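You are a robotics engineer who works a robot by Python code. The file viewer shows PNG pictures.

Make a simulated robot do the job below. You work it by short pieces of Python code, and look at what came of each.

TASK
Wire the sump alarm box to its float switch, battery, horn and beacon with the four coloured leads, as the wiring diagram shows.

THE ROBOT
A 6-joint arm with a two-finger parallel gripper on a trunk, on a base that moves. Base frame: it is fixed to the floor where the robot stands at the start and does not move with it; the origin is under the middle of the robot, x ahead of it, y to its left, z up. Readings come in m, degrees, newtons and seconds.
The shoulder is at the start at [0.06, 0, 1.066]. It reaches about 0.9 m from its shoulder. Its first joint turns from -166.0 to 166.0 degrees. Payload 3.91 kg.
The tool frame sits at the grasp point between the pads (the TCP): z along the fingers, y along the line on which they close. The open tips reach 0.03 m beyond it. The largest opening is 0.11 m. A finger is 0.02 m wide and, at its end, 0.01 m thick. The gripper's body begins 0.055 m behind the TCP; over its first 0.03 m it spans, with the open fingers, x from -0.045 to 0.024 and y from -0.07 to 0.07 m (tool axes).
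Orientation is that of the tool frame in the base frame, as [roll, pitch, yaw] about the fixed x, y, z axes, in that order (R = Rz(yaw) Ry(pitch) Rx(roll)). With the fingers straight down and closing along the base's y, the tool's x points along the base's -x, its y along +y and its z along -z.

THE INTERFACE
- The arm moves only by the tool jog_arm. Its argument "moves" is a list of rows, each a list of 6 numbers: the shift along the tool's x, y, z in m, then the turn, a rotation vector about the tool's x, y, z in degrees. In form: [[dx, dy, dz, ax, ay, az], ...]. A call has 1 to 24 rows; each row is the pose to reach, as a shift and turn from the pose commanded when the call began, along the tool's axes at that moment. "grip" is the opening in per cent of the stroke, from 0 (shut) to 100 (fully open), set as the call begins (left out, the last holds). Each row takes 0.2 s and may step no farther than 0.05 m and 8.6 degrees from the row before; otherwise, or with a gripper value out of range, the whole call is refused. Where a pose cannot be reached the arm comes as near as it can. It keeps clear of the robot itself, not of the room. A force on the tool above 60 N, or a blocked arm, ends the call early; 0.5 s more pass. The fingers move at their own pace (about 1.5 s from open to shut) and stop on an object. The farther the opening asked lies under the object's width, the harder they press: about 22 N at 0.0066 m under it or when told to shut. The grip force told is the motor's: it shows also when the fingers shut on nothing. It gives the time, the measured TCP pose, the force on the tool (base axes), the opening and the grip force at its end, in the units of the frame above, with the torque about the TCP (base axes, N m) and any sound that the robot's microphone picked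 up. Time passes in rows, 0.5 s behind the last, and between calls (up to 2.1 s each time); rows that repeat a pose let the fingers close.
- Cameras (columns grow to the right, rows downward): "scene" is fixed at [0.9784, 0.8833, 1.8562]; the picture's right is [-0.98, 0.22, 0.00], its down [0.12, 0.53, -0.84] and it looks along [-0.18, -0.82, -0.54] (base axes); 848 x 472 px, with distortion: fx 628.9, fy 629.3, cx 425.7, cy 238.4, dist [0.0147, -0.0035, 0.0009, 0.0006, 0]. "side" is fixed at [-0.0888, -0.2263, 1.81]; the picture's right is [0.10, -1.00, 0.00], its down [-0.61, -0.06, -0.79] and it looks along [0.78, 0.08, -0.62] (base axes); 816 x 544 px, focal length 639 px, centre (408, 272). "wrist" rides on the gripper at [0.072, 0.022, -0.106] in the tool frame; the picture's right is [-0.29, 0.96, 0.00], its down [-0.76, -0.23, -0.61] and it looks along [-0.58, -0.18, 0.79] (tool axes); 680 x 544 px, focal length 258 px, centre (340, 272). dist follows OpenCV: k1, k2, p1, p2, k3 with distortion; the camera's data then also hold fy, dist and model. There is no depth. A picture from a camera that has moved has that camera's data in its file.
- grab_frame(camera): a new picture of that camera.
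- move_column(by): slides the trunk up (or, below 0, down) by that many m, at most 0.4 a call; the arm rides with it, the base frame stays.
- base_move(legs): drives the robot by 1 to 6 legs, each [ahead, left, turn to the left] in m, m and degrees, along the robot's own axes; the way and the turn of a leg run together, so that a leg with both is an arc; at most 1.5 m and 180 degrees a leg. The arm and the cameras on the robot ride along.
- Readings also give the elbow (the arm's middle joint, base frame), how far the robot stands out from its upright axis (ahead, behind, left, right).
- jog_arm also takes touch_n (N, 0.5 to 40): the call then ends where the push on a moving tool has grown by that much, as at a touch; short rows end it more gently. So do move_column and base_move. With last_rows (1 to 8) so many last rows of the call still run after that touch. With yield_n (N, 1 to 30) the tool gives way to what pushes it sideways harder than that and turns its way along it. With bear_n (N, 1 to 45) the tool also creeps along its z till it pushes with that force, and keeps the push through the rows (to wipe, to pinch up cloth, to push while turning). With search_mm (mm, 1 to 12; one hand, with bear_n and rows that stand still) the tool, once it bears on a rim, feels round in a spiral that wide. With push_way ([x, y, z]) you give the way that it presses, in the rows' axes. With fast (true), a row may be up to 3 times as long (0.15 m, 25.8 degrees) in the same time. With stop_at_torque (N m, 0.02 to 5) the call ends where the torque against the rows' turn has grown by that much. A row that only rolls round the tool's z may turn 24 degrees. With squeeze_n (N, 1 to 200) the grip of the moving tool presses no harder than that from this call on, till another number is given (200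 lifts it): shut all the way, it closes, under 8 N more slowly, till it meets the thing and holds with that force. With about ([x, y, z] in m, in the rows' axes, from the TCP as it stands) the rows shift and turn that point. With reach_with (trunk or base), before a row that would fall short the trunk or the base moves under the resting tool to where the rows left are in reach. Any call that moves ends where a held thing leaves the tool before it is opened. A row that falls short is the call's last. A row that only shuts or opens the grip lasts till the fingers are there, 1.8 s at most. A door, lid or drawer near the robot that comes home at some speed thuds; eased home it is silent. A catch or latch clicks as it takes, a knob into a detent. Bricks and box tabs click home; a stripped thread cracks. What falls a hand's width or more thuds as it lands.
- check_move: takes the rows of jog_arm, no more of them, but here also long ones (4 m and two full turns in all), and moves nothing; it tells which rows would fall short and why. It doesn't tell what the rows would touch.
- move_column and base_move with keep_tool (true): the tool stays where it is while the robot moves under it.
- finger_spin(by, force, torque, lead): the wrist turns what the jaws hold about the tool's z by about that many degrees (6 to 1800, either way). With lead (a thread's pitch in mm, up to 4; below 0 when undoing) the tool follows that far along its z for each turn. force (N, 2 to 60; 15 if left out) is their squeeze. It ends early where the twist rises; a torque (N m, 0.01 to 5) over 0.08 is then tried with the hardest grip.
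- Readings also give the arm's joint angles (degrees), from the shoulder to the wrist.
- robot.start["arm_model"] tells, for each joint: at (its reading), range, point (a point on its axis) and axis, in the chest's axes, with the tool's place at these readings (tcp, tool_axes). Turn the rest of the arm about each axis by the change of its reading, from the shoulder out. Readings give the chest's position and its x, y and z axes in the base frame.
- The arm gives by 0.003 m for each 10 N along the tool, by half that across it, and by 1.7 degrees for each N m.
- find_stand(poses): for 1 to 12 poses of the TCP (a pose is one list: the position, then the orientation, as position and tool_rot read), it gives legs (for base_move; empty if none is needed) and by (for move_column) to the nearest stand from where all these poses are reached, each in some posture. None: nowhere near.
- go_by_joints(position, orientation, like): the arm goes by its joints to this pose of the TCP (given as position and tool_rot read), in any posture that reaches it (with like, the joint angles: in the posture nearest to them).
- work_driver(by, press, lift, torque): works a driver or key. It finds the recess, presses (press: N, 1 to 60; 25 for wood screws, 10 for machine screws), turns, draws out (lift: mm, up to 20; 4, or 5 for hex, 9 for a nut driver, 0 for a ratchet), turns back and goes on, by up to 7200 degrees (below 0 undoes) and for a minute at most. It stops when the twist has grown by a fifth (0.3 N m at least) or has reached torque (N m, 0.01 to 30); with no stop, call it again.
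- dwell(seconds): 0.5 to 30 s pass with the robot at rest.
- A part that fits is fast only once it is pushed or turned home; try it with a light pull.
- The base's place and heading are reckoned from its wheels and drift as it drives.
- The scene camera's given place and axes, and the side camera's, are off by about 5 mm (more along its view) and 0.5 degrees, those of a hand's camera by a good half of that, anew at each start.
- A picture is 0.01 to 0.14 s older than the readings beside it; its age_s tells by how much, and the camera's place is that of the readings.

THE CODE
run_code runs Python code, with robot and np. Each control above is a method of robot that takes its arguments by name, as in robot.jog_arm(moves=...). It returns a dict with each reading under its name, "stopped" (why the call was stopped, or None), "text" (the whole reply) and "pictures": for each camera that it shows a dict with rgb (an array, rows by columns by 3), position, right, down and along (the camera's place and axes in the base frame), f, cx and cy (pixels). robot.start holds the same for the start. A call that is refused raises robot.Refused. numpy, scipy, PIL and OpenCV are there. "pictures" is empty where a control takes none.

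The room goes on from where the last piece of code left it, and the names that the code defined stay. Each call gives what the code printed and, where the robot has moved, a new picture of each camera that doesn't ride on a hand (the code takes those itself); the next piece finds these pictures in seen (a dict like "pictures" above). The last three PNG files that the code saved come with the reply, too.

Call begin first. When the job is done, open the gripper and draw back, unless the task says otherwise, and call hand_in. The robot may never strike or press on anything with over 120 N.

Request:
begin()

```text
The code runs in /workdir/runs/start0.
time: 0.0
position: [0.2794, -0.3434, 0.9992]
tool_rot: [-179.9, 0.0, -180.0]
force: [0.5, -0.3, -0.5]
wrist_torque: [0.04, 0.05, -0.02]
grip_width: 0.11
grip_force: 0.1
joint angles: [57.3, 26.5, 0.0, 94.9, 0.0, 58.6, -57.3]
elbow: [0.1339, -0.1097, 1.4055]
trunk travel left (down, up): [-0.506, 0.084]
robot x, y, heading: [-0.0019, 0.0023, -0.1]
stands out: [0.335, 0.296, 0.296, 0.413]
chest position: [-0.0004, -0.0009, 1.0658]
chest axes: [[1.0, 0.0, -0.0002], [0.0, 1.0, 0.0003], [0.0002, -0.0003, 1.0]]
at 0 s; pictures: scene, side
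```

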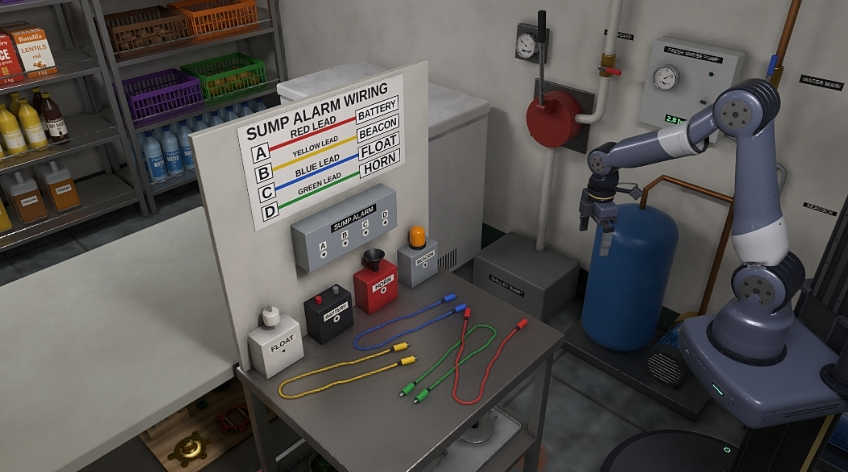

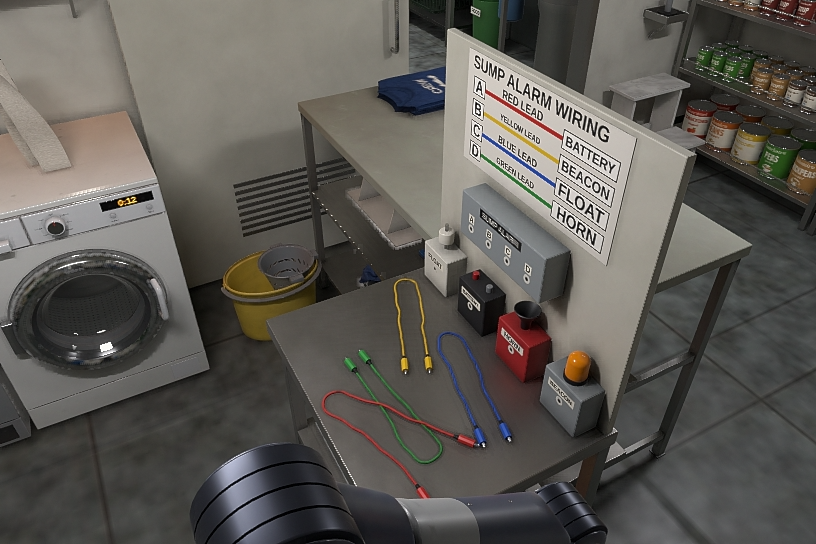

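```python
import json, pprint
from PIL import Image
import cv2
print(robot.start.keys())
for k,v in robot.start.items():
    if k!='pictures': print(k, v)
for k,v in robot.start['pictures'].items():
    print(k, {a:(b if a!='rgb' else b.shape) for a,b in v.items()})
P=robot.start['pictures']
def crop(img,box,s,name):
    im=Image.fromarray(img).crop(box)
    im=im.resize((int(im.width*s),int(im.height*s)),Image.LANCZOS); im.save(name)
crop(P['scene']['rgb'],(230,170,570,440),4,'a.png')
crop(P['side']['rgb'],(290,170,640,510),3.5,'b.png')
w=robot.grab_frame(camera='wrist')
print(w.keys()); print(w['text'])
Image.fromarray(w['pictures']['wrist']['rgb']).save('c.png')
```

```text
dict_keys(['stopped', 'text', 'time', 'position', 'tool_rot', 'force', 'wrist_torque', 'grip_width', 'grip_force', 'joint angles', 'elbow', 'trunk travel left (down, up)', 'robot x, y, heading', 'stands out', 'chest position', 'chest axes', 'pictures', 'arm_model'])
stopped None
text time: 0.0
position: [0.2794, -0.3434, 0.9992]
tool_rot: [-179.9, 0.0, -180.0]
force: [0.5, -0.3, -0.5]
wrist_torque: [0.04, 0.05, -0.02]
grip_width: 0.11
grip_force: 0.1
joint angles: [57.3, 26.5, 0.0, 94.9, 0.0, 58.6, -57.3]
elbow: [0.1339, -0.1097, 1.4055]
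trunk travel left (down, up): [-0.506, 0.084]
robot x, y, heading: [-0.0019, 0.0023, -0.1]
stands out: [0.335, 0.296, 0.296, 0.413]
chest position: [-0.0004, -0.0009, 1.0658]
chest axes: [[1.0, 0.0, -0.0002], [0.0, 1.0, 0.0003], [0.0002, -0.0003, 1.0]]
time 0.0
position [0.2794, -0.3434, 0.9992]
tool_rot [-179.9, 0.0, -180.0]
force [0.5, -0.3, -0.5]
wrist_torque [0.04, 0.05, -0.02]
grip_width 0.11
grip_force 0.1
joint angles [57.3, 26.5, 0.0, 94.9, 0.0, 58.6, -57.3]
elbow [0.1339, -0.1097, 1.4055]
trunk travel left (down, up) [-0.506, 0.084]
robot x, y, heading [-0.0019, 0.0023, -0.1]
stands out [0.335, 0.296, 0.296, 0.413]
chest position [-0.0004, -0.0009, 1.0658]
chest axes [[1.0, 0.0, -0.0002], [0.0, 1.0, 0.0003], [0.0002, -0.0003, 1.0]]
arm_model {'at': [57.34, 26.52, 0.0, 94.92, 0.0, 58.57, -57.34], 'range': [[-164.0, 164.0], [-84.0, 118.0], [0.0, 0.0], [2.0, 152.0], [-164.0, 164.0], [-115.0, 115.0], [-172.0, 172.0]], 'point': [[0.0598, 0.0003, -0.1655], [0.0598, 0.0003, 0.0002], [0.0861, -0.0407, 0.0979], [0.1329, -0.1138, 0.3393], [0.174, -0.1779, 0.2577], [0.2792, -0.342, 0.1386], [0.2792, -0.3421, 0.0686]], 'axis': [[0.0002, -0.0003, -1.0], [0.8419, 0.5396, 0.0], [0.0, 0.0, 0.0], [0.8419, 0.5396, 0.0], [0.4605, -0.7185, -0.5212], [0.8419, 0.5396, 0.0], [0.0002, -0.0003, -1.0]], 'slides': [False, False, False, False, False, False, False], 'tcp': [0.2793, -0.3421, -0.0664], 'tool_axes': [[-1.0, 0.0, -0.0002], [0.0, 1.0, -0.0003], [0.0002, -0.0003, -1.0]]}
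scene {'position': array([0.9784, 0.8833, 1.8562]), 'right': array([-0.9759,  0.2184,  0.    ]), 'down': array([ 0.1184,  0.529 , -0.8403]), 'along': array([-0.1836, -0.82  , -0.5421]), 'f': 628.9, 'cx': 425.7, 'cy': 238.4, 'fy': 629.3, 'dist': array([ 0.0147, -0.0035,  0.0009,  0.0006,  0.    ]), 'model': 'radial', 'age_s': 0.079, 'rgb': (472, 848, 3)}
wrist {'position': array([ 0.2079, -0.3203,  1.1067]), 'right': array([ 2.901e-01,  9.570e-01, -2.000e-04]), 'down': array([ 0.7603, -0.2304,  0.6073]), 'along': array([ 0.5811, -0.1763, -0.7944]), 'f': 258.3, 'cx': 340.0, 'cy': 272.0, 'age_s': 0.09, 'rgb': (544, 680, 3)}
side {'position': array([-0.0888, -0.2263,  1.81  ]), 'right': array([ 0.0971, -0.9953,  0.    ]), 'down': array([-0.6131, -0.0598, -0.7877]), 'along': array([ 0.784 ,  0.0765, -0.616 ]), 'f': 638.7, 'cx': 408.0, 'cy': 272.0, 'age_s': 0.1, 'rgb': (544, 816, 3)}
dict_keys(['stopped', 'text', 'taken', 'pictures'])
taken
at 0 s; pictures: a.png, b.png, c.png
```

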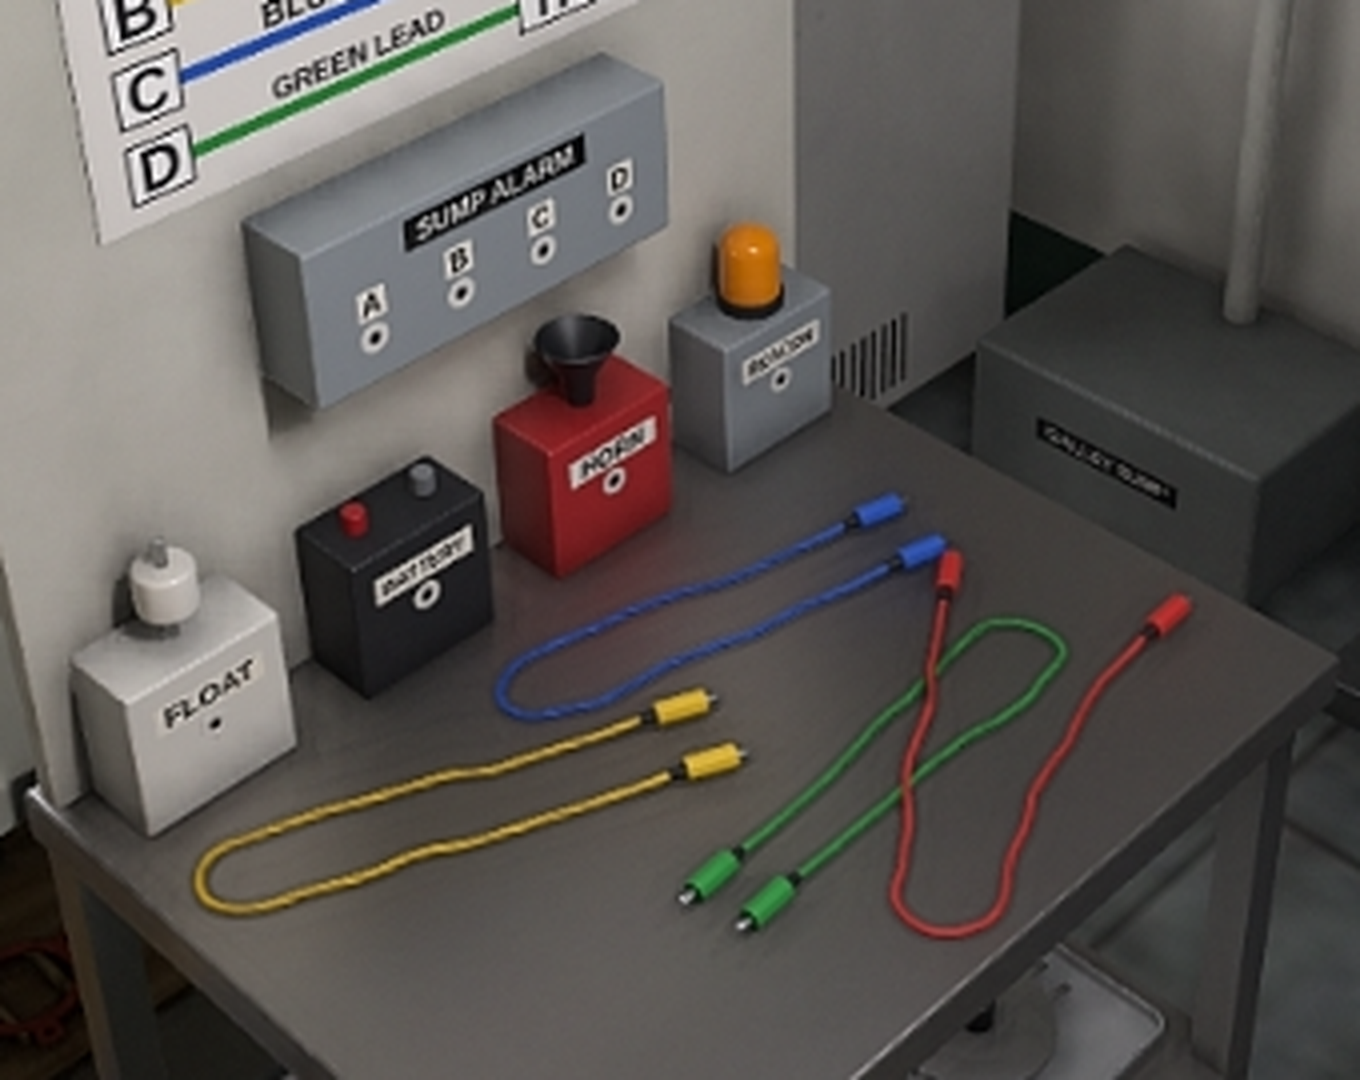

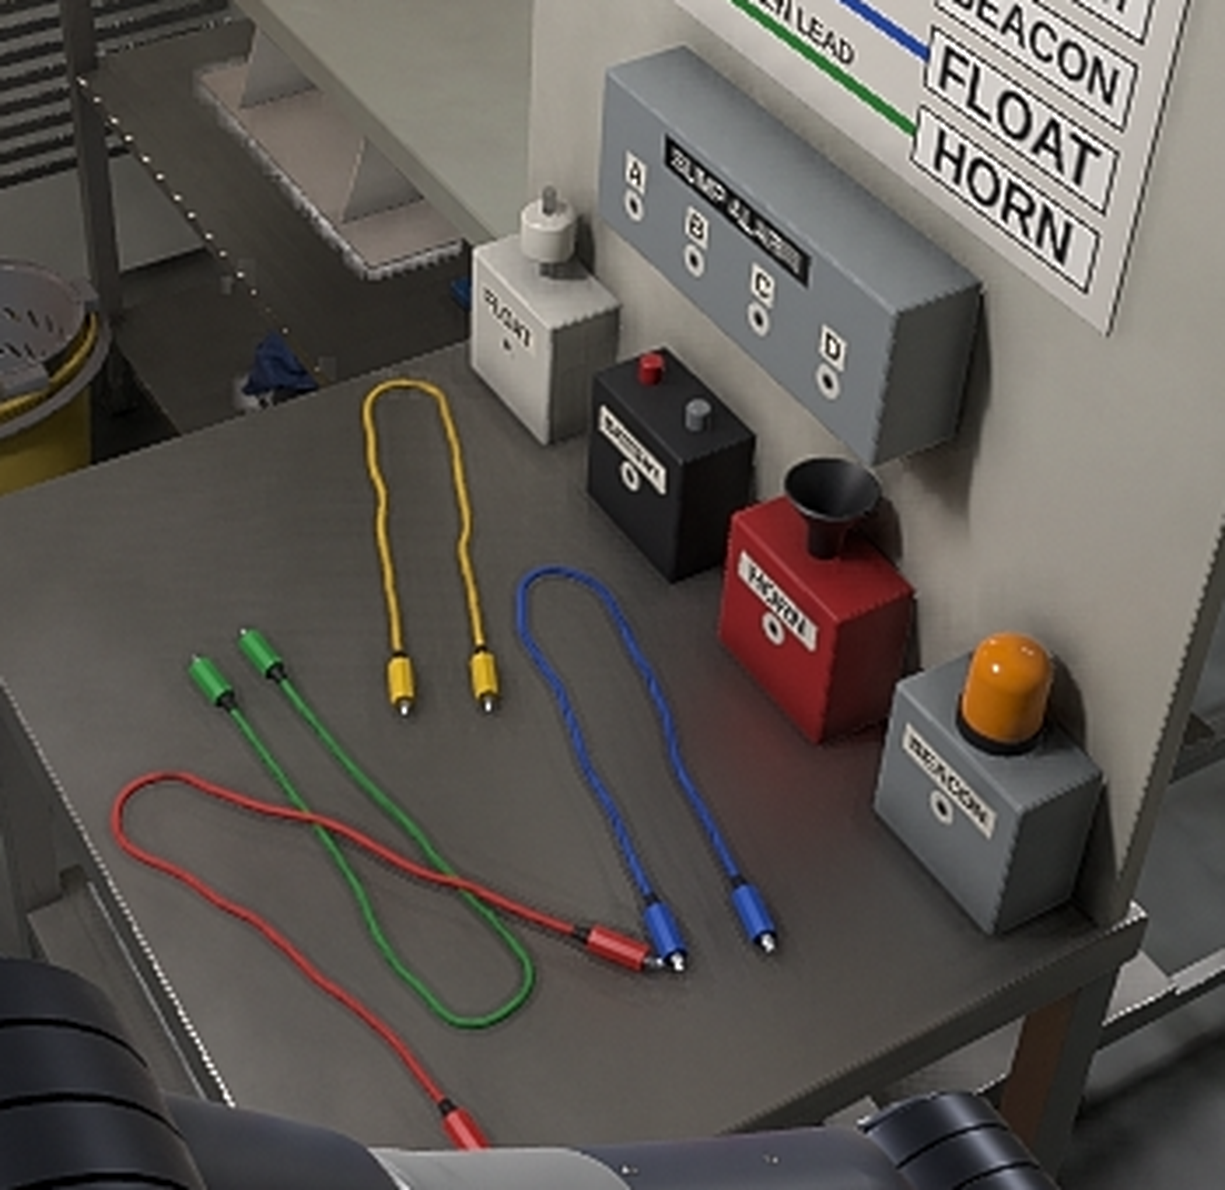

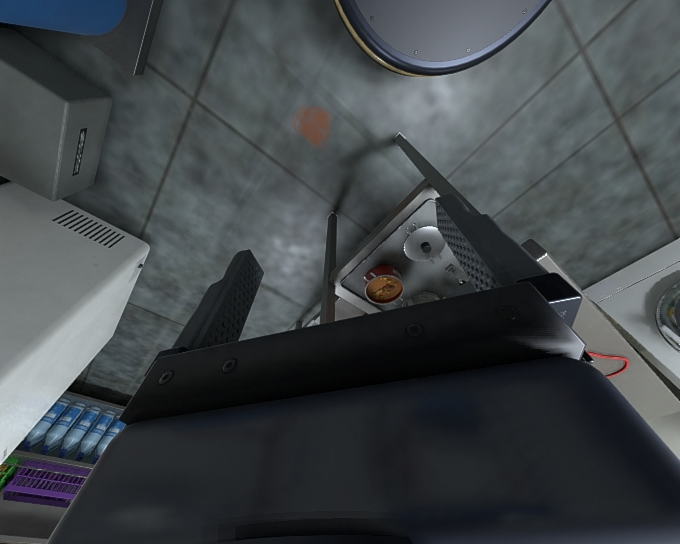

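```python
from scipy.spatial.transform import Rotation as Rot
np.set_printoptions(precision=4,suppress=True,linewidth=160)
def ray(c,u,v):
    if 'dist' in c:
        K=np.array([[c['f'],0,c['cx']],[0,c.get('fy',c['f']),c['cy']],[0,0,1]])
        x,y=cv2.undistortPoints(np.array([[[u,v]]],float),K,np.array(c['dist']))[0,0]
    else: x,y=(u-c['cx'])/c['f'],(v-c['cy'])/c['f']
    d=x*np.array(c['right'])+y*np.array(c['down'])+np.array(c['along'])
    return np.array(c['position'],float),d/np.linalg.norm(d)
def proj(c,p):
    q=np.array(p)-c['position']; X=np.array([q@c['right'],q@c['down'],q@c['along']])
    if 'dist' in c:
        K=np.array([[c['f'],0,c['cx']],[0,c.get('fy',c['f']),c['cy']],[0,0,1]])
        return cv2.projectPoints(X[None],np.zeros(3),np.zeros(3),K,np.array(c['dist']))[0][0,0]
    return np.array([c['cx']+c['f']*X[0]/X[2],c['cy']+c['f']*X[1]/X[2]])
def tri(rays):
    A=np.zeros((3,3));b=np.zeros(3)
    for o,d in rays:
        M=np.eye(3)-np.outer(d,d);A+=M;b+=M@o
    p=np.linalg.solve(A,b)
    return p,[float(np.linalg.norm(np.cross(p-o,d))) for o,d in rays]
def onz(c,u,v,z):
    o,d=ray(c,u,v); return o+d*(z-o[2])/d[2]
S0=P['scene'];D0=P['side']
a=lambda x,y:(230+x/4-.5,170+y/4-.5)
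b=lambda x,y:(290+x/3.5-.5,170+y/3.5-.5)
pts={'A':((374,338),(634,206)),'B':((461,293),(694,259)),'C':((543,250),(758,318)),'D':((620,209),(828,381)),
'float':((215,723),(508,346)),'batt':((427,594),(630,476)),'horn':((614,480),(773,628)),'beacon':((780,379),(941,807)),
'y1':((683,708),(484,675)),'y2':((712,762),(401,678)),'b1':((880,511),(755,910)),'b2':((922,551),(664,929)),
'r1':((950,572),(617,949)),'g1':((713,876),(262,653)),'g2':((769,902),(210,682)),
'y1tip':((718,700),(488,708)),'y2tip':((747,753),(404,711)),'g1tip':((685,899),(243,631)),'g2tip':((743,926),(194,657)),
'beac_bl':((729,473),(877,808)),'horn_bl':((557,578),(720,636)),'batt_bl':((366,698),(588,487)),'float_bl':((150,837),(473,366)),
'alarm_tl_front':((303,254),(608,72)),'alarm_tr_front':((662,82),(897,317)),'alarm_br':((667,224),(871,465)),'alarm_tr_back':((606,54),(982,284)),
'tab_c':((1338,660),(0,0))}
W={}
for k,(p,q) in pts.items():
    X,e=tri([ray(S0,*a(*p)),ray(D0,*b(*q))]); W[k]=X; print(k,X,np.round(e,4))
```

```text
A [ 0.9517 -0.2457  1.1059] [0.0038 0.0038]
B [ 0.9019 -0.2786  1.1067] [0.0042 0.0042]
C [ 0.8521 -0.3118  1.1069] [0.004 0.004]
D [ 0.8027 -0.3457  1.107 ] [0.0039 0.0039]
float [ 1.0595 -0.173   0.919 ] [0.0037 0.0037]
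batt [ 0.9372 -0.2545  0.9198] [0.0039 0.0039]
horn [ 0.8149 -0.3367  0.9202] [0.004 0.004]
beacon [ 0.6928 -0.4186  0.9204] [0.0041 0.0041]
y1 [ 0.8042 -0.1758  0.8768] [0.0049 0.0049]
y2 [ 0.7967 -0.1287  0.8774] [0.0049 0.0049]
b1 [ 0.6505 -0.3258  0.8777] [0.0057 0.0057]
b2 [ 0.635  -0.2801  0.8779] [0.0046 0.0046]
r1 [ 0.6226 -0.2573  0.8763] [0.0035 0.0035]
g1 [ 0.8119 -0.0467  0.875 ] [0.004 0.004]
g2 [ 0.7868 -0.0211  0.8755] [0.0031 0.0031]
y1tip [ 0.7825 -0.1802  0.8738] [0.0041 0.0041]
y2tip [ 0.7753 -0.1333  0.8745] [0.0039 0.0039]
g1tip [ 0.829  -0.0332  0.8752] [0.0034 0.0034]
g2tip [ 0.8039 -0.0082  0.8762] [0.004 0.004]
beac_bl [ 0.7327 -0.3946  0.8696] [0.005 0.005]
horn_bl [ 0.856  -0.3118  0.8705] [0.0039 0.0039]
batt_bl [ 0.9789 -0.2295  0.8715] [0.0047 0.0047]
float_bl [ 1.1009 -0.1477  0.868 ] [0.0038 0.0038]
alarm_tl_front [ 0.9826 -0.2272  1.1736] [0.0029 0.0029]
alarm_tr_front [ 0.7716 -0.3695  1.1729] [0.0032 0.0032]
alarm_br [ 0.772  -0.3684  1.0793] [0.0041 0.0041]
alarm_tr_back [ 0.798  -0.4107  1.1743] [0.0047 0.0047]
tab_c [0.6799 0.1289 1.2773] [0.1293 0.1293]
at 0 s; pictures: none, as the robot has not moved
```

```python
O=np.array([0.8765,-0.2955,0]); L=W['float']-W['beacon']; L[2]=0; L/=np.linalg.norm(L); F=np.array([L[1],-L[0],0]); U=np.array([0,0,1.])
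print(F,L,np.degrees(np.arctan2(F[1],F[0])))
def pf(p): 
    q=np.array(p)-O; return np.array([q@F,q@L,q[2]])
for k in W: print(k,pf(W[k]))
print('table')
for c,u,v in [(S0,564,335),(S0,237,368),(S0,443,440),(S0,405,470),(S0,340,468),(D0,266,320),(D0,617,430),(D0,350,470),(D0,520,487)]:
    X=onz(c,u,v,0.869);print(X,pf(X))
print('floor')
for c,u,v in [(D0,210,371),(D0,35,430),(D0,270,338),(D0,0,445),(S0,700,418),(S0,580,310),(S0,545,345)]:
    X=onz(c,u,v,0.0);print(X,pf(X))
print('robot',pf([0,0,0]))
crop(S0['rgb'],(540,60,848,472),3,'a.png')
crop(S0['rgb'],(560,130,680,270),8,'b.png')
```

```text
[ 0.5566 -0.8308  0.    ] [0.8308 0.5566 0.    ] -56.1802836336421
A [0.0004 0.0902 1.1059]
B [0.0001 0.0305 1.1067]
C [-0.     -0.0294  1.1069]
D [ 0.0006 -0.0893  1.107 ]
float [0.0001 0.2202 0.919 ]
batt [-0.0003  0.0732  0.9198]
horn [-0.0001 -0.0741  0.9202]
beacon [ 0.0001 -0.2211  0.9204]
y1 [-0.1397  0.0065  0.8768]
y2 [-0.183   0.0265  0.8774]
b1 [-0.1006 -0.2046  0.8777]
b2 [-0.1473 -0.1921  0.8779]
r1 [-0.173  -0.1897  0.8763]
g1 [-0.2427  0.0849  0.875 ]
g2 [-0.278   0.0782  0.8755]
y1tip [-0.1482 -0.0139  0.8738]
y2tip [-0.1911  0.0062  0.8745]
g1tip [-0.2443  0.1065  0.8752]
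g2tip [-0.2791  0.0995  0.8762]
beac_bl [ 0.0023 -0.1746  0.8696]
horn_bl [ 0.0022 -0.0261  0.8705]
batt_bl [0.0021 0.1218 0.8715]
float_bl [0.0021 0.2687 0.868 ]
alarm_tl_front [0.0023 0.1261 1.1736]
alarm_tr_front [ 0.0031 -0.1284  1.1729]
alarm_br [ 0.0024 -0.1274  1.0793]
alarm_tr_back [ 0.052  -0.1294  1.1743]
tab_c [-0.462   0.0728  1.2773]
table
[ 0.4196 -0.1336  0.869 ] [-0.3888 -0.2894  0.869 ]
[ 1.1622 -0.1896  0.869 ] [0.071  0.2963 0.869 ]
[0.7683 0.0979 0.869 ] [-0.387   0.1291  0.869 ]
[0.853  0.1485 0.869 ] [-0.3819  0.2276  0.869 ]
[0.9693 0.1179 0.869 ] [-0.2918  0.3072  0.869 ]
[0.9095 0.1824 0.869 ] [-0.3787  0.2935  0.869 ]
[ 0.6819 -0.5327  0.869 ] [ 0.0887 -0.2937  0.869 ]
[ 0.5513 -0.064   0.869 ] [-0.3733 -0.1413  0.869 ]
[ 0.5462 -0.3525  0.869 ] [-0.1365 -0.3061  0.869 ]
floor
[1.5269 0.6952 0.    ] [-0.4611  1.0918  0.    ]
[1.1961 1.2089 0.    ] [-1.072   1.1029  0.    ]
[1.7271 0.5143 0.    ] [-0.1994  1.1574  0.    ]
[1.1244 1.2929 0.    ] [-1.1816  1.09    0.    ]
[-0.3853 -0.4842  0.    ] [-0.5455 -1.1534  0.    ]
[-0.213  -1.1736  0.    ] [ 0.1232 -1.3939  0.    ]
[ 0.0332 -0.9865  0.    ] [ 0.1047 -1.0852  0.    ]
robot [-0.7333 -0.5637  0.    ]
at 0 s; pictures: a.png, b.png
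```

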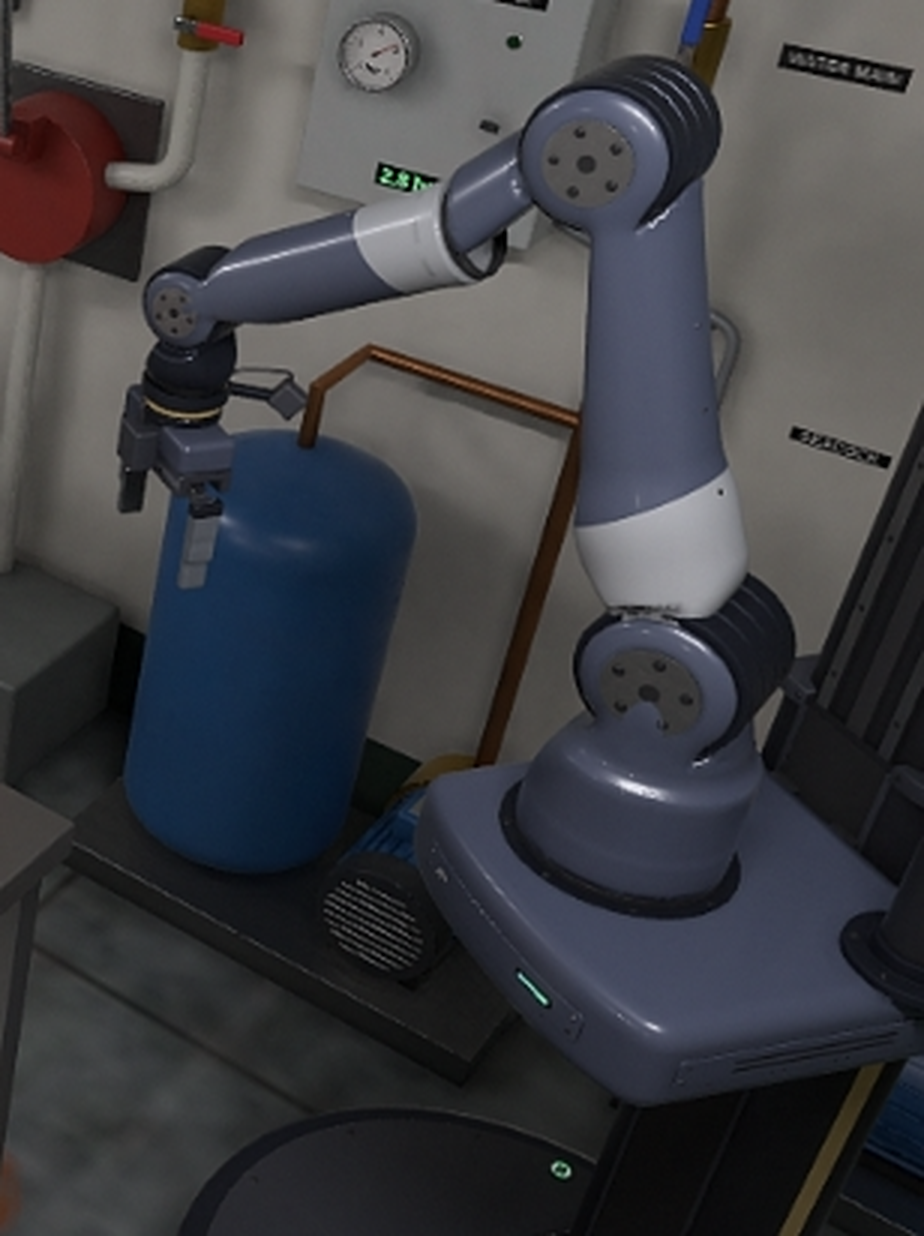

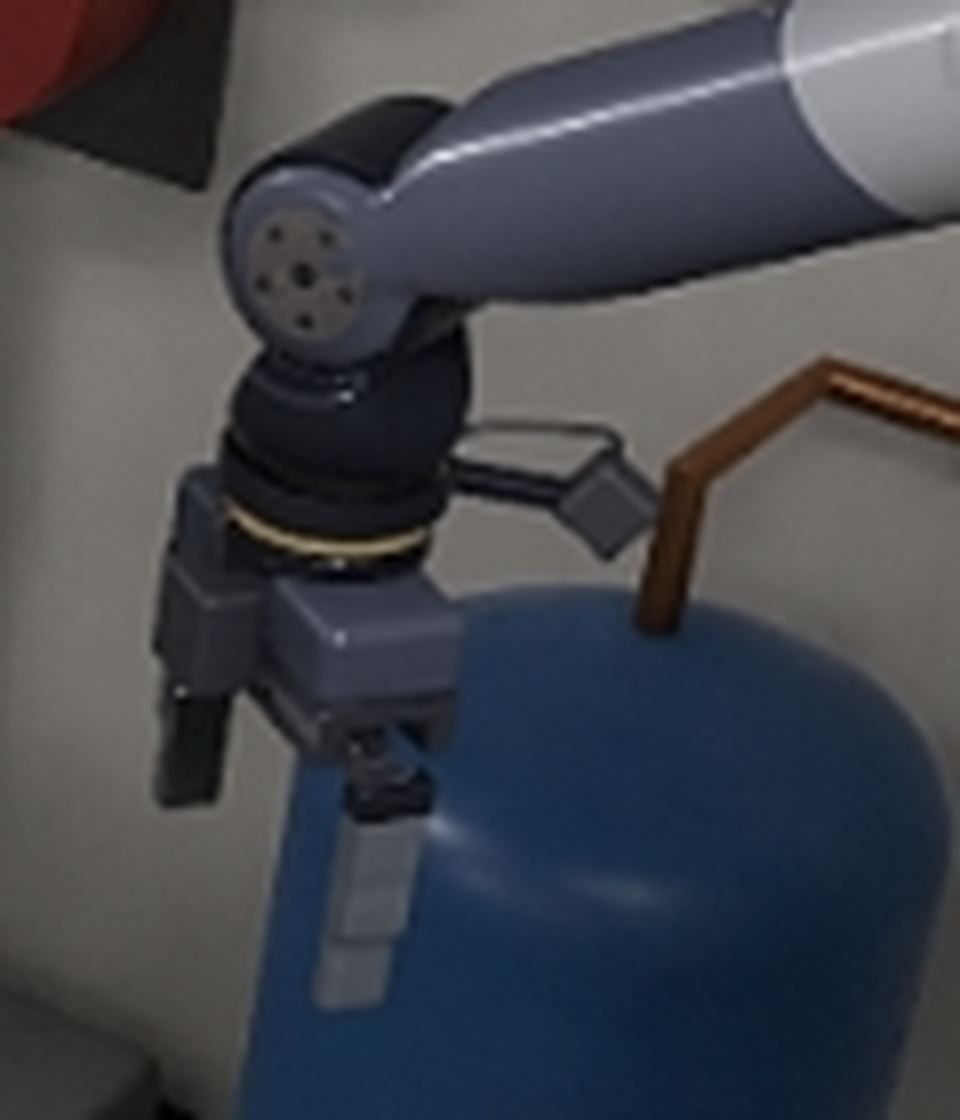

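```python
from scipy.optimize import least_squares
AM=robot.start['arm_model']; JI=[0,1,3,4,5,6]
def fk(q):  # q: 7 readings -> chest frame
    T=np.eye(4)
    for i in JI:
        ax=np.array(AM['axis'][i]);p=np.array(AM['point'][i])
        R=Rot.from_rotvec(ax*np.radians(q[i]-AM['at'][i])).as_matrix()
        M=np.eye(4);M[:3,:3]=R;M[:3,3]=p-R@p;T=T@M
    E=np.eye(4);E[:3,:3]=np.array(AM['tool_axes']).T;E[:3,3]=AM['tcp']
    return T@E
lo=np.array([AM['range'][i][0] for i in JI]);hi=np.array([AM['range'][i][1] for i in JI])
def q7(x): return np.array([x[0],x[1],0,x[2],x[3],x[4],x[5]])
def ik(p,R,q0):
    def r(x):
        T=fk(q7(x));return np.r_[(T[:3,3]-p)*5,Rot.from_matrix(T[:3,:3]@R.T).as_rotvec()]
    s=least_squares(r,np.clip(np.array(q0)[JI],lo+.1,hi-.1),bounds=(lo,hi))
    return q7(s.x),np.linalg.norm(s.fun)
def toolR(d,tilt,camup=True):
    # d: horizontal pin direction; tilt from vertical toward d
    d=np.array(d,float);d[2]=0;d/=np.linalg.norm(d);t=np.radians(tilt)
    z=d*np.sin(t)-U*np.cos(t); x=d*np.cos(t)+U*np.sin(t)
    if not camup:x=-x
    return np.c_[x,np.cross(z,x),z]
# chest frame = panel frame (f,l,z) shifted
for sf in (-0.78,):
  ch=np.array([sf,0,1.066])
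  for camup in (True,False):
    print('camup',camup)
    for nm,p,ang in [('float',(-0.035,.22,.935),0),('beac',(-.035,-.22,.935),0),('A',(-.035,.09,1.12),0),('D',(-.035,-.09,1.12),0),('y1',(-.14,.02,.9),-110),('b1',(-.1,-.19,.9),-100),('r1',(-.18,-.18,.9),-65),('r2',(-.29,-.24,.9),-85),('g',(-.27,.06,.9),92),('back',(-.2,0,.9),180),('back',(-.2,0,.9),140)]:
        d=[np.cos(np.radians(ang)),np.sin(np.radians(ang)),0]
        out=[]
        for j6 in ((-150,150) if camup else (0,)):
            q,e=ik(np.array(p)-ch,toolR(d,45,camup),[0,30,0,90,0,40,j6]); out.append(f'{np.round(q)} {e:.3f}')
        print(nm,*out)
```

```text
camup True
float [ -22.   61.    0.   58.  -41.   24. -125.] 0.000 [-16.  59.   0.  65.  18.   6. 172.] 0.264
beac [  16.   59.    0.   65.  -18.    6. -172.] 0.265 [ 22.  61.   0.  58.  41.  24. 125.] 0.000
A [  -9.   42.    0.   58.  -11.   35. -164.] 0.000 [ -5.  41.   0.  61.   9.  31. 172.] 0.173
D [   5.   41.    0.   61.   -9.   31. -172.] 0.174 [  9.  42.   0.  58.  12.  35. 164.] 0.000
y1 [-14.  75.   0.  35. -36.  97. -52.] 0.000 [-14.  75.   0.  35. 144. -97. 128.] 0.000
b1 [  4.  75.   0.  36. -46.  80. -71.] 0.000 [  4.  75.   0.  36. 134. -80. 109.] 0.000
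r1 [  6.  53.   0.  84. -70.  40. -66.] 0.000 [  6.  53.   0.  84. 110. -40. 114.] 0.000
r2 [ 13.  48.   0.  95. -70.  46. -53.] 0.000 [ 13.  48.   0.  95. 110. -46. 127.] 0.000
g [  11.   51.    0.   88. -130.  -64. -135.] 0.000 [11. 51.  0. 88. 50. 64. 45.] 0.000
back [  0.  76.   0.  32.  -0. 115.  -0.] 0.038 [  0.  76.   0.  32.  -0. 115.  -0.] 0.038
back [   8.   73.    0.   40. -157. -107. -150.] 0.000 [  8.  73.   0.  40.  23. 107.  30.] 0.000
camup False
float [-22.  61.   0.  58. -41.  24.  55.] 0.000
beac [ 22.  61.   0.  58.  42.  24. -55.] 0.000
A [ -9.  42.   0.  58. -11.  35.  16.] 0.000
D [  9.  42.   0.  58.  12.  35. -16.] 0.000
y1 [-14.  75.   0.  35. -36.  97. 128.] 0.000
b1 [  4.  75.   0.  36. -46.  80. 109.] 0.000
r1 [  6.  53.   0.  84. -70.  40. 114.] 0.000
r2 [ 13.  48.   0.  95. -70.  46. 127.] 0.000
g [  11.   51.    0.   88.   50.   64. -135.] 0.000
back [  0.  76.   0.  32.  -2. 115. 172.] 0.137
back [   8.   73.    0.   40.   23.  107. -150.] 0.000
at 0 s; pictures: none, as the robot has not moved
```

```python
ST={'r':robot.start}
def upd(r): ST['r']=r; return r
def pose(r=None):
    r=r or ST['r']; return np.array(r['position'],float),Rot.from_euler('xyz',r['tool_rot'],degrees=True).as_matrix()
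def brief(r=None):
    r=r or ST['r'];p,R=pose(r);f=np.array(r['force'])
    print('t',r['time'],'stop',r['stopped'],'pf',pf(p),'rot',r['tool_rot'],'F(f,l,z)',np.round([f@F,f@L,f[2]],1),'grip',r['grip_width'],r['grip_force'],'q',r['joint angles'], [ (k,r[k]) for k in r if 'sound' in k or 'hear' in k])
def rows_to(p0,R0,wps,step=0.03,astep=6):
    rows=[];pa,Ra=p0,R0
    for p,R in wps:
        rv=Rot.from_matrix(Ra.T@R).as_rotvec()
        n=max(1,int(np.ceil(max(np.linalg.norm(p-pa)/step,np.degrees(np.linalg.norm(rv))/astep))))
        for i in range(1,n+1):
            s=i/n;pi=pa+(p-pa)*s;Ri=Ra@Rot.from_rotvec(rv*s).as_matrix()
            rows.append((pi,Ri))
        pa,Ra=p,R
    return rows
def rel(p0,R0,rows):
    return [[float(v) for v in np.r_[R0.T@(p-p0),np.degrees(Rot.from_matrix(R0.T@R).as_rotvec())]] for p,R in rows]
def path(wps,step=0.03,astep=6,quiet=False,**kw):
    p0,R0=pose();rows=rows_to(p0,R0,wps,step,astep)
    while rows:
        ch,rows=rows[:24],rows[24:]
        r=upd(robot.jog_arm(moves=rel(p0,R0,ch),**kw))
        if r['stopped']: break
        p0,R0=ch[-1]
    if not quiet or r['stopped']: brief(r)
    return r
def goto(p,R=None,**kw):
    if R is None:R=pose()[1]
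    return path([(np.array(p,float),R)],**kw)
def wp(f,l,z): return O+F*f+L*l+U*z
p,R=pose()
r=goto(p+[0,0,0.15]); print(r['text'])
r=upd(robot.base_move(legs=[[0,0,-56.2]],keep_tool=True)); print(r['text'])
```

```text
t 1.7 stop None pf [-0.2933 -0.5227  1.1519] rot [-179.9, 0.0, -180.0] F(f,l,z) [0.1 0.2 0.2] grip 0.11 0.1 q [57.3, 16.6, 0.0, 79.8, 0.0, 83.6, -57.3] []
time: 1.7
position: [0.279, -0.3427, 1.1519]
tool_rot: [-179.9, 0.0, -180.0]
force: [0.2, 0.0, 0.2]
wrist_torque: [-0.03, -0.02, 0.02]
grip_width: 0.11
grip_force: 0.1
joint angles: [57.3, 16.6, 0.0, 79.8, 0.0, 83.6, -57.3]
elbow: [0.099, -0.0619, 1.4243]
joints allow a turn about the tool's z of: [230.0, -110.0]
trunk travel left (down, up): [-0.506, 0.084]
robot x, y, heading: [-0.0019, 0.0023, -0.1]
stands out: [0.333, 0.296, 0.296, 0.412]
chest position: [-0.0004, -0.0008, 1.0658]
chest axes: [[1.0, 0.0, -0.0001], [0.0, 1.0, 0.0002], [0.0001, -0.0002, 1.0]]
time: 10.0
position: [0.2835, -0.3399, 1.1502]
tool_rot: [180.0, -0.2, -179.6]
force: [-0.2, -0.4, -0.1]
wrist_torque: [0.03, 0.0, 0.0]
grip_width: 0.11
grip_force: 0.0
joint angles: [-6.4, 13.0, 0.0, 84.2, 0.0, 83.0, -49.9]
elbow: [0.067, -0.0909, 1.4291]
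trunk travel left (down, up): [-0.506, 0.084]
robot x, y, heading: [0.0002, 0.0006, -56.0]
stands out: [0.504, 0.296, 0.296, 0.296]
chest position: [0.0001, -0.0006, 1.0658]
chest axes: [[0.5613, -0.8276, -0.0004], [0.8276, 0.5613, -0.0005], [0.0007, 0.0, 1.0]]
at 10 s; pictures: scene, side
```

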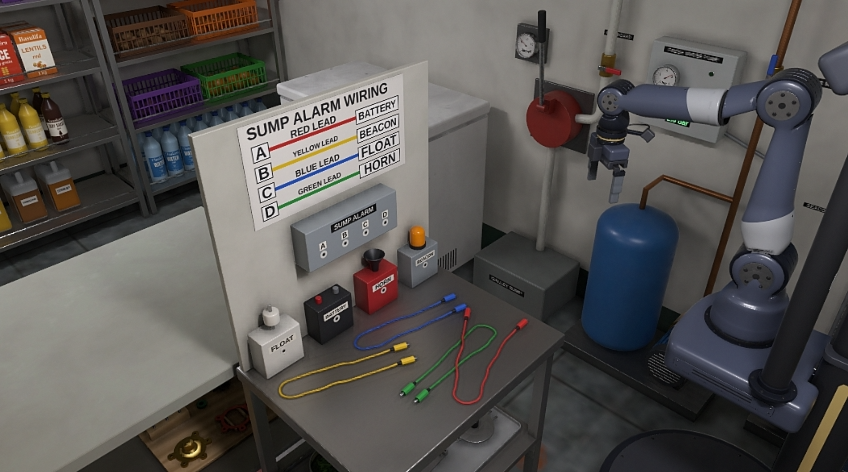

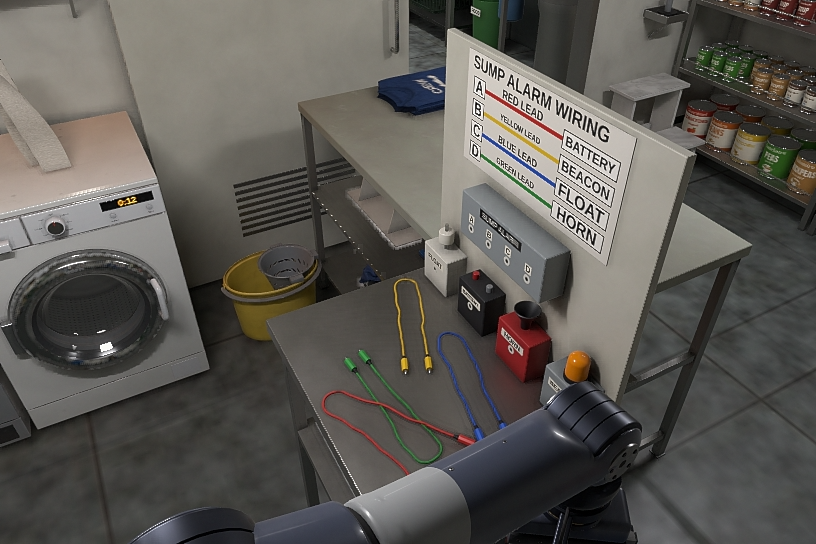

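```python
def grab(c='wrist'): return robot.grab_frame(camera=c)['pictures'][c]
def save(c,name,s=1.5,box=None,flip=False):
    im=Image.fromarray(c['rgb'] if isinstance(c,dict) else c)
    if box is not None: im=im.crop(box)
    im=im.resize((int(im.width*s),int(im.height*s)),Image.LANCZOS)
    if flip: im=im.rotate(180)
    im.save(name)
p,R=pose()
goto(p+[0,0,0.03],toolR(L,0,False))
w=grab()
img=w['rgb'].copy()
for l in np.arange(-0.56,0.31,0.05):
    for f in (-0.44,-0.74,-1.04):
        X=wp(f,l,0)
        if (X-w['position'])@w['along']>0.05:
            u,v=proj(w,X); cv2.circle(img,(int(u),int(v)),2,(255,255,0),-1)
save(img,'a.png',flip=True)
```

```text
t 11.7 stop None pf [-0.2942 -0.5174  1.1794] rot [180.0, 0.0, -146.2] F(f,l,z) [ 0.4  0.1 -0.6] grip 0.11 0.1 q [-6.4, 11.9, 0.0, 80.4, 0.0, 87.6, -83.2] []
at 12 s; pictures: scene, side, a.png
```

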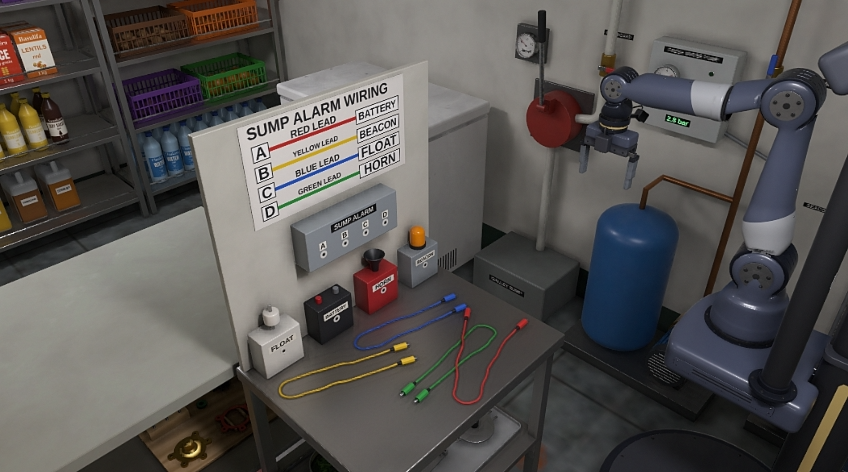

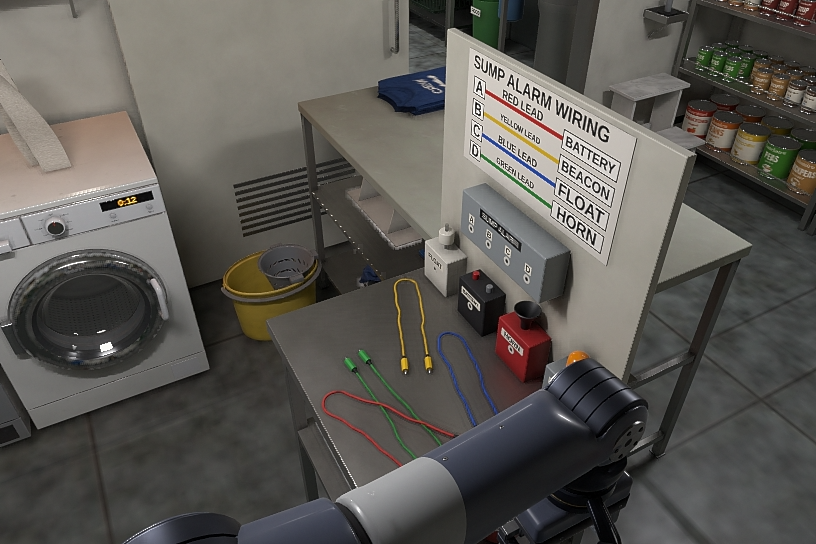

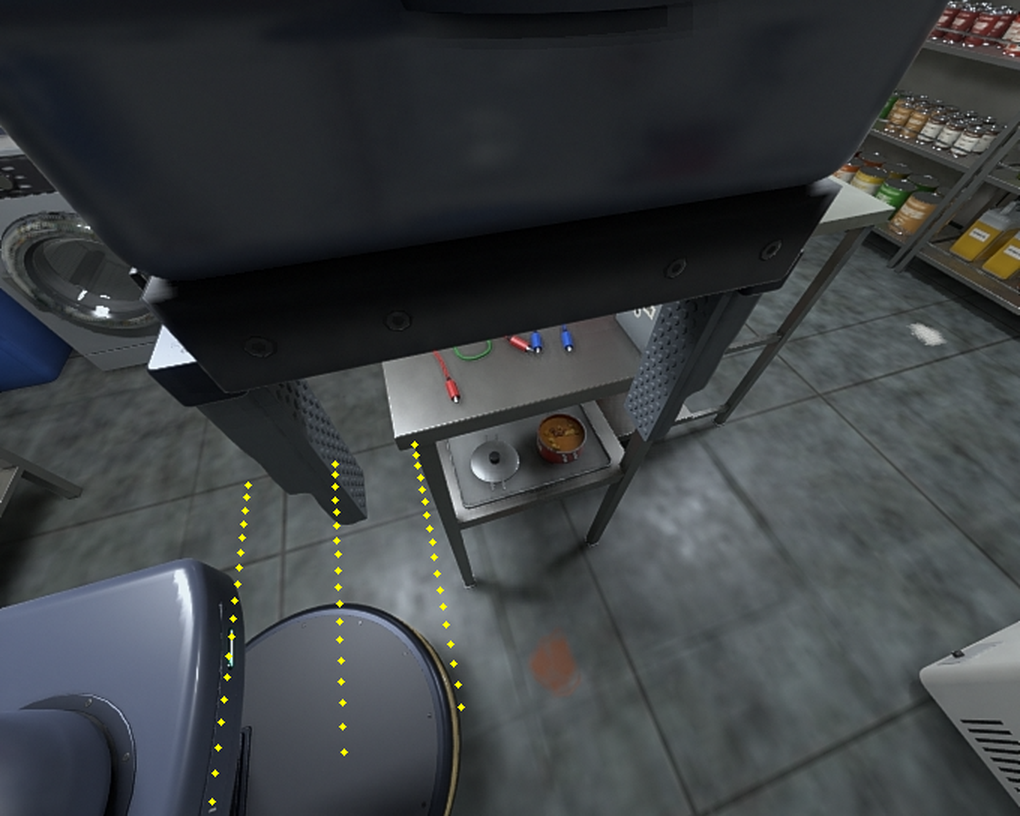

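```python
r=upd(robot.base_move(legs=[[-0.02,0.54,0]])); print(r['text']); brief()
print(pf(r['chest position']))
p,R=pose()
goto(wp(-0.2,0,1.08),toolR(F,0,False))
w=grab(); save(w,'a.png',flip=True)
```

```text
time: 15.0
position: [0.7213, -0.0146, 1.18]
tool_rot: [-180.0, 0.0, -145.8]
force: [-0.2, -0.5, 0.3]
wrist_torque: [0.0, 0.01, 0.01]
grip_width: 0.11
grip_force: 0.2
joint angles: [-6.5, 12.0, 0.0, 80.3, 0.0, 87.7, -83.2]
elbow: [0.502, 0.2371, 1.4286]
trunk travel left (down, up): [-0.506, 0.084]
robot x, y, heading: [0.4403, 0.3228, -55.5]
stands out: [0.509, 0.296, 0.296, 0.296]
chest position: [0.438, 0.3222, 1.0663]
chest axes: [[0.5675, -0.8234, -0.0004], [0.8234, 0.5675, -0.0006], [0.0007, 0.0, 1.0]]
t 15.0 stop None pf [-0.3198  0.0274  1.18  ] rot [-180.0, 0.0, -145.8] F(f,l,z) [ 0.3 -0.4  0.3] grip 0.11 0.2 q [-6.5, 12.0, 0.0, 80.3, 0.0, 87.7, -83.2] []
[-0.7572 -0.0205  1.0663]
t 18.7 stop None pf [-0.1997 -0.0002  1.0793] rot [-179.8, 0.2, 123.8] F(f,l,z) [0.1 0.8 0.7] grip 0.11 0.2 q [-1.6, 33.5, 0.0, 68.8, -0.1, 77.5, 2.4] []
at 19 s; pictures: scene, side, a.png
```

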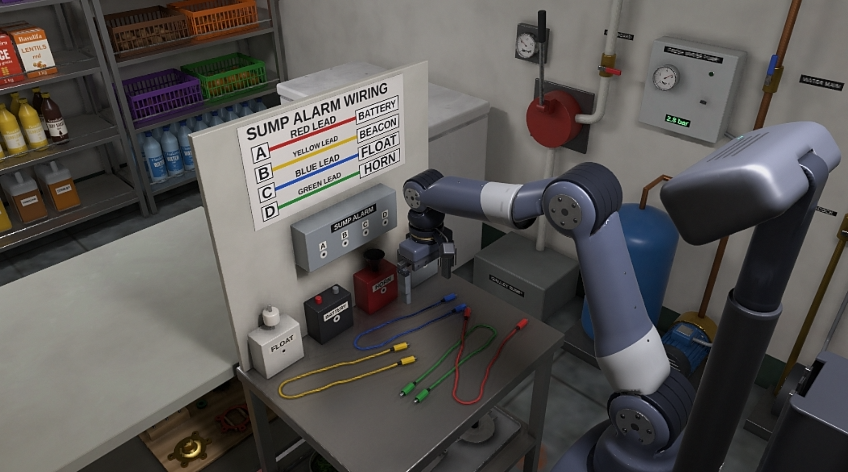

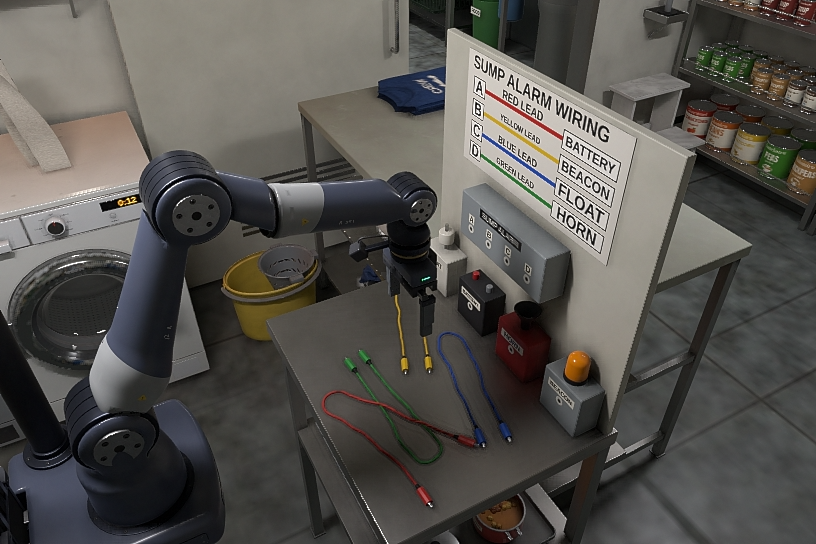

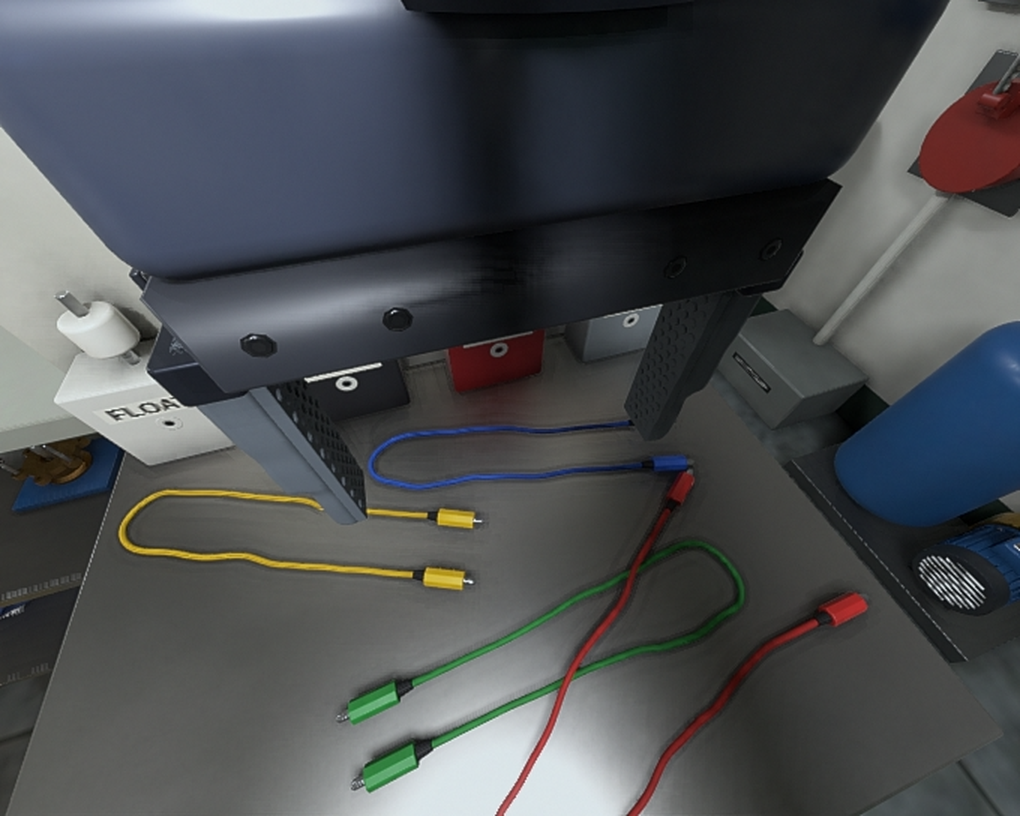

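```python
TILT=35
def dirv(a): a=np.radians(a); return F*np.cos(a)+L*np.sin(a)
def TR(a=0,tilt=None): return toolR(dirv(a),TILT if tilt is None else tilt,False)
VIEWS=[]
def snap():
    r=upd(robot.dwell(seconds=0.5)); w=grab(); w['p'],w['R']=pose(r); w['q']=r['joint angles']; return w
for f,l,z,a,t in [(-.12,0,1.15,0,45),(-.06,.09,1.135,0,35),(-.06,.03,1.135,0,35),(-.06,-.03,1.135,0,35),(-.06,-.09,1.135,0,35),(-.11,-.10,1.12,25,50),(-.11,.10,1.12,-25,50),(-.1,0,1.18,0,25),
                  (-.1,.1,1.0,0,35),(-.06,.22,.95,0,35),(-.11,.14,.96,25,45),(-.06,.073,.95,0,35),(-.12,0,.97,0,45),(-.06,-.073,.95,0,35),(-.11,-.14,.96,-25,45),(-.06,-.22,.95,0,35),(-.12,-.2,.97,25,35),(-.12,.2,.97,-25,35)]:
    goto(wp(f,l,z),TR(a,t),quiet=True,touch_n=None) if False else goto(wp(f,l,z),TR(a,t),quiet=True)
    if ST['r']['stopped']: break
    VIEWS.append(snap())
brief()
def sheet(imgs,name,cols=3,s=1,flip=True):
    ims=[(i['rgb'] if isinstance(i,dict) else i) for i in imgs]
    if flip: ims=[i[::-1,::-1] for i in ims]
    while len(ims)%cols: ims.append(ims[0]*0)
    save(np.vstack([np.hstack(ims[i:i+cols]) for i in range(0,len(ims),cols)]),name,s)
sheet(VIEWS[:9],'a.png',s=.9);sheet(VIEWS[9:],'b.png',s=.9)
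```

```text
t 58.7 stop None pf [-0.1192  0.1982  0.9704] rot [-179.6, 34.9, 99.3] F(f,l,z) [-0.8  0.1 -0.9] grip 0.11 0.0 q [-28.8, 49.9, 0.0, 68.3, -39.4, 47.1, 77.9] []
at 59 s; pictures: scene, side, a.png, b.png
```

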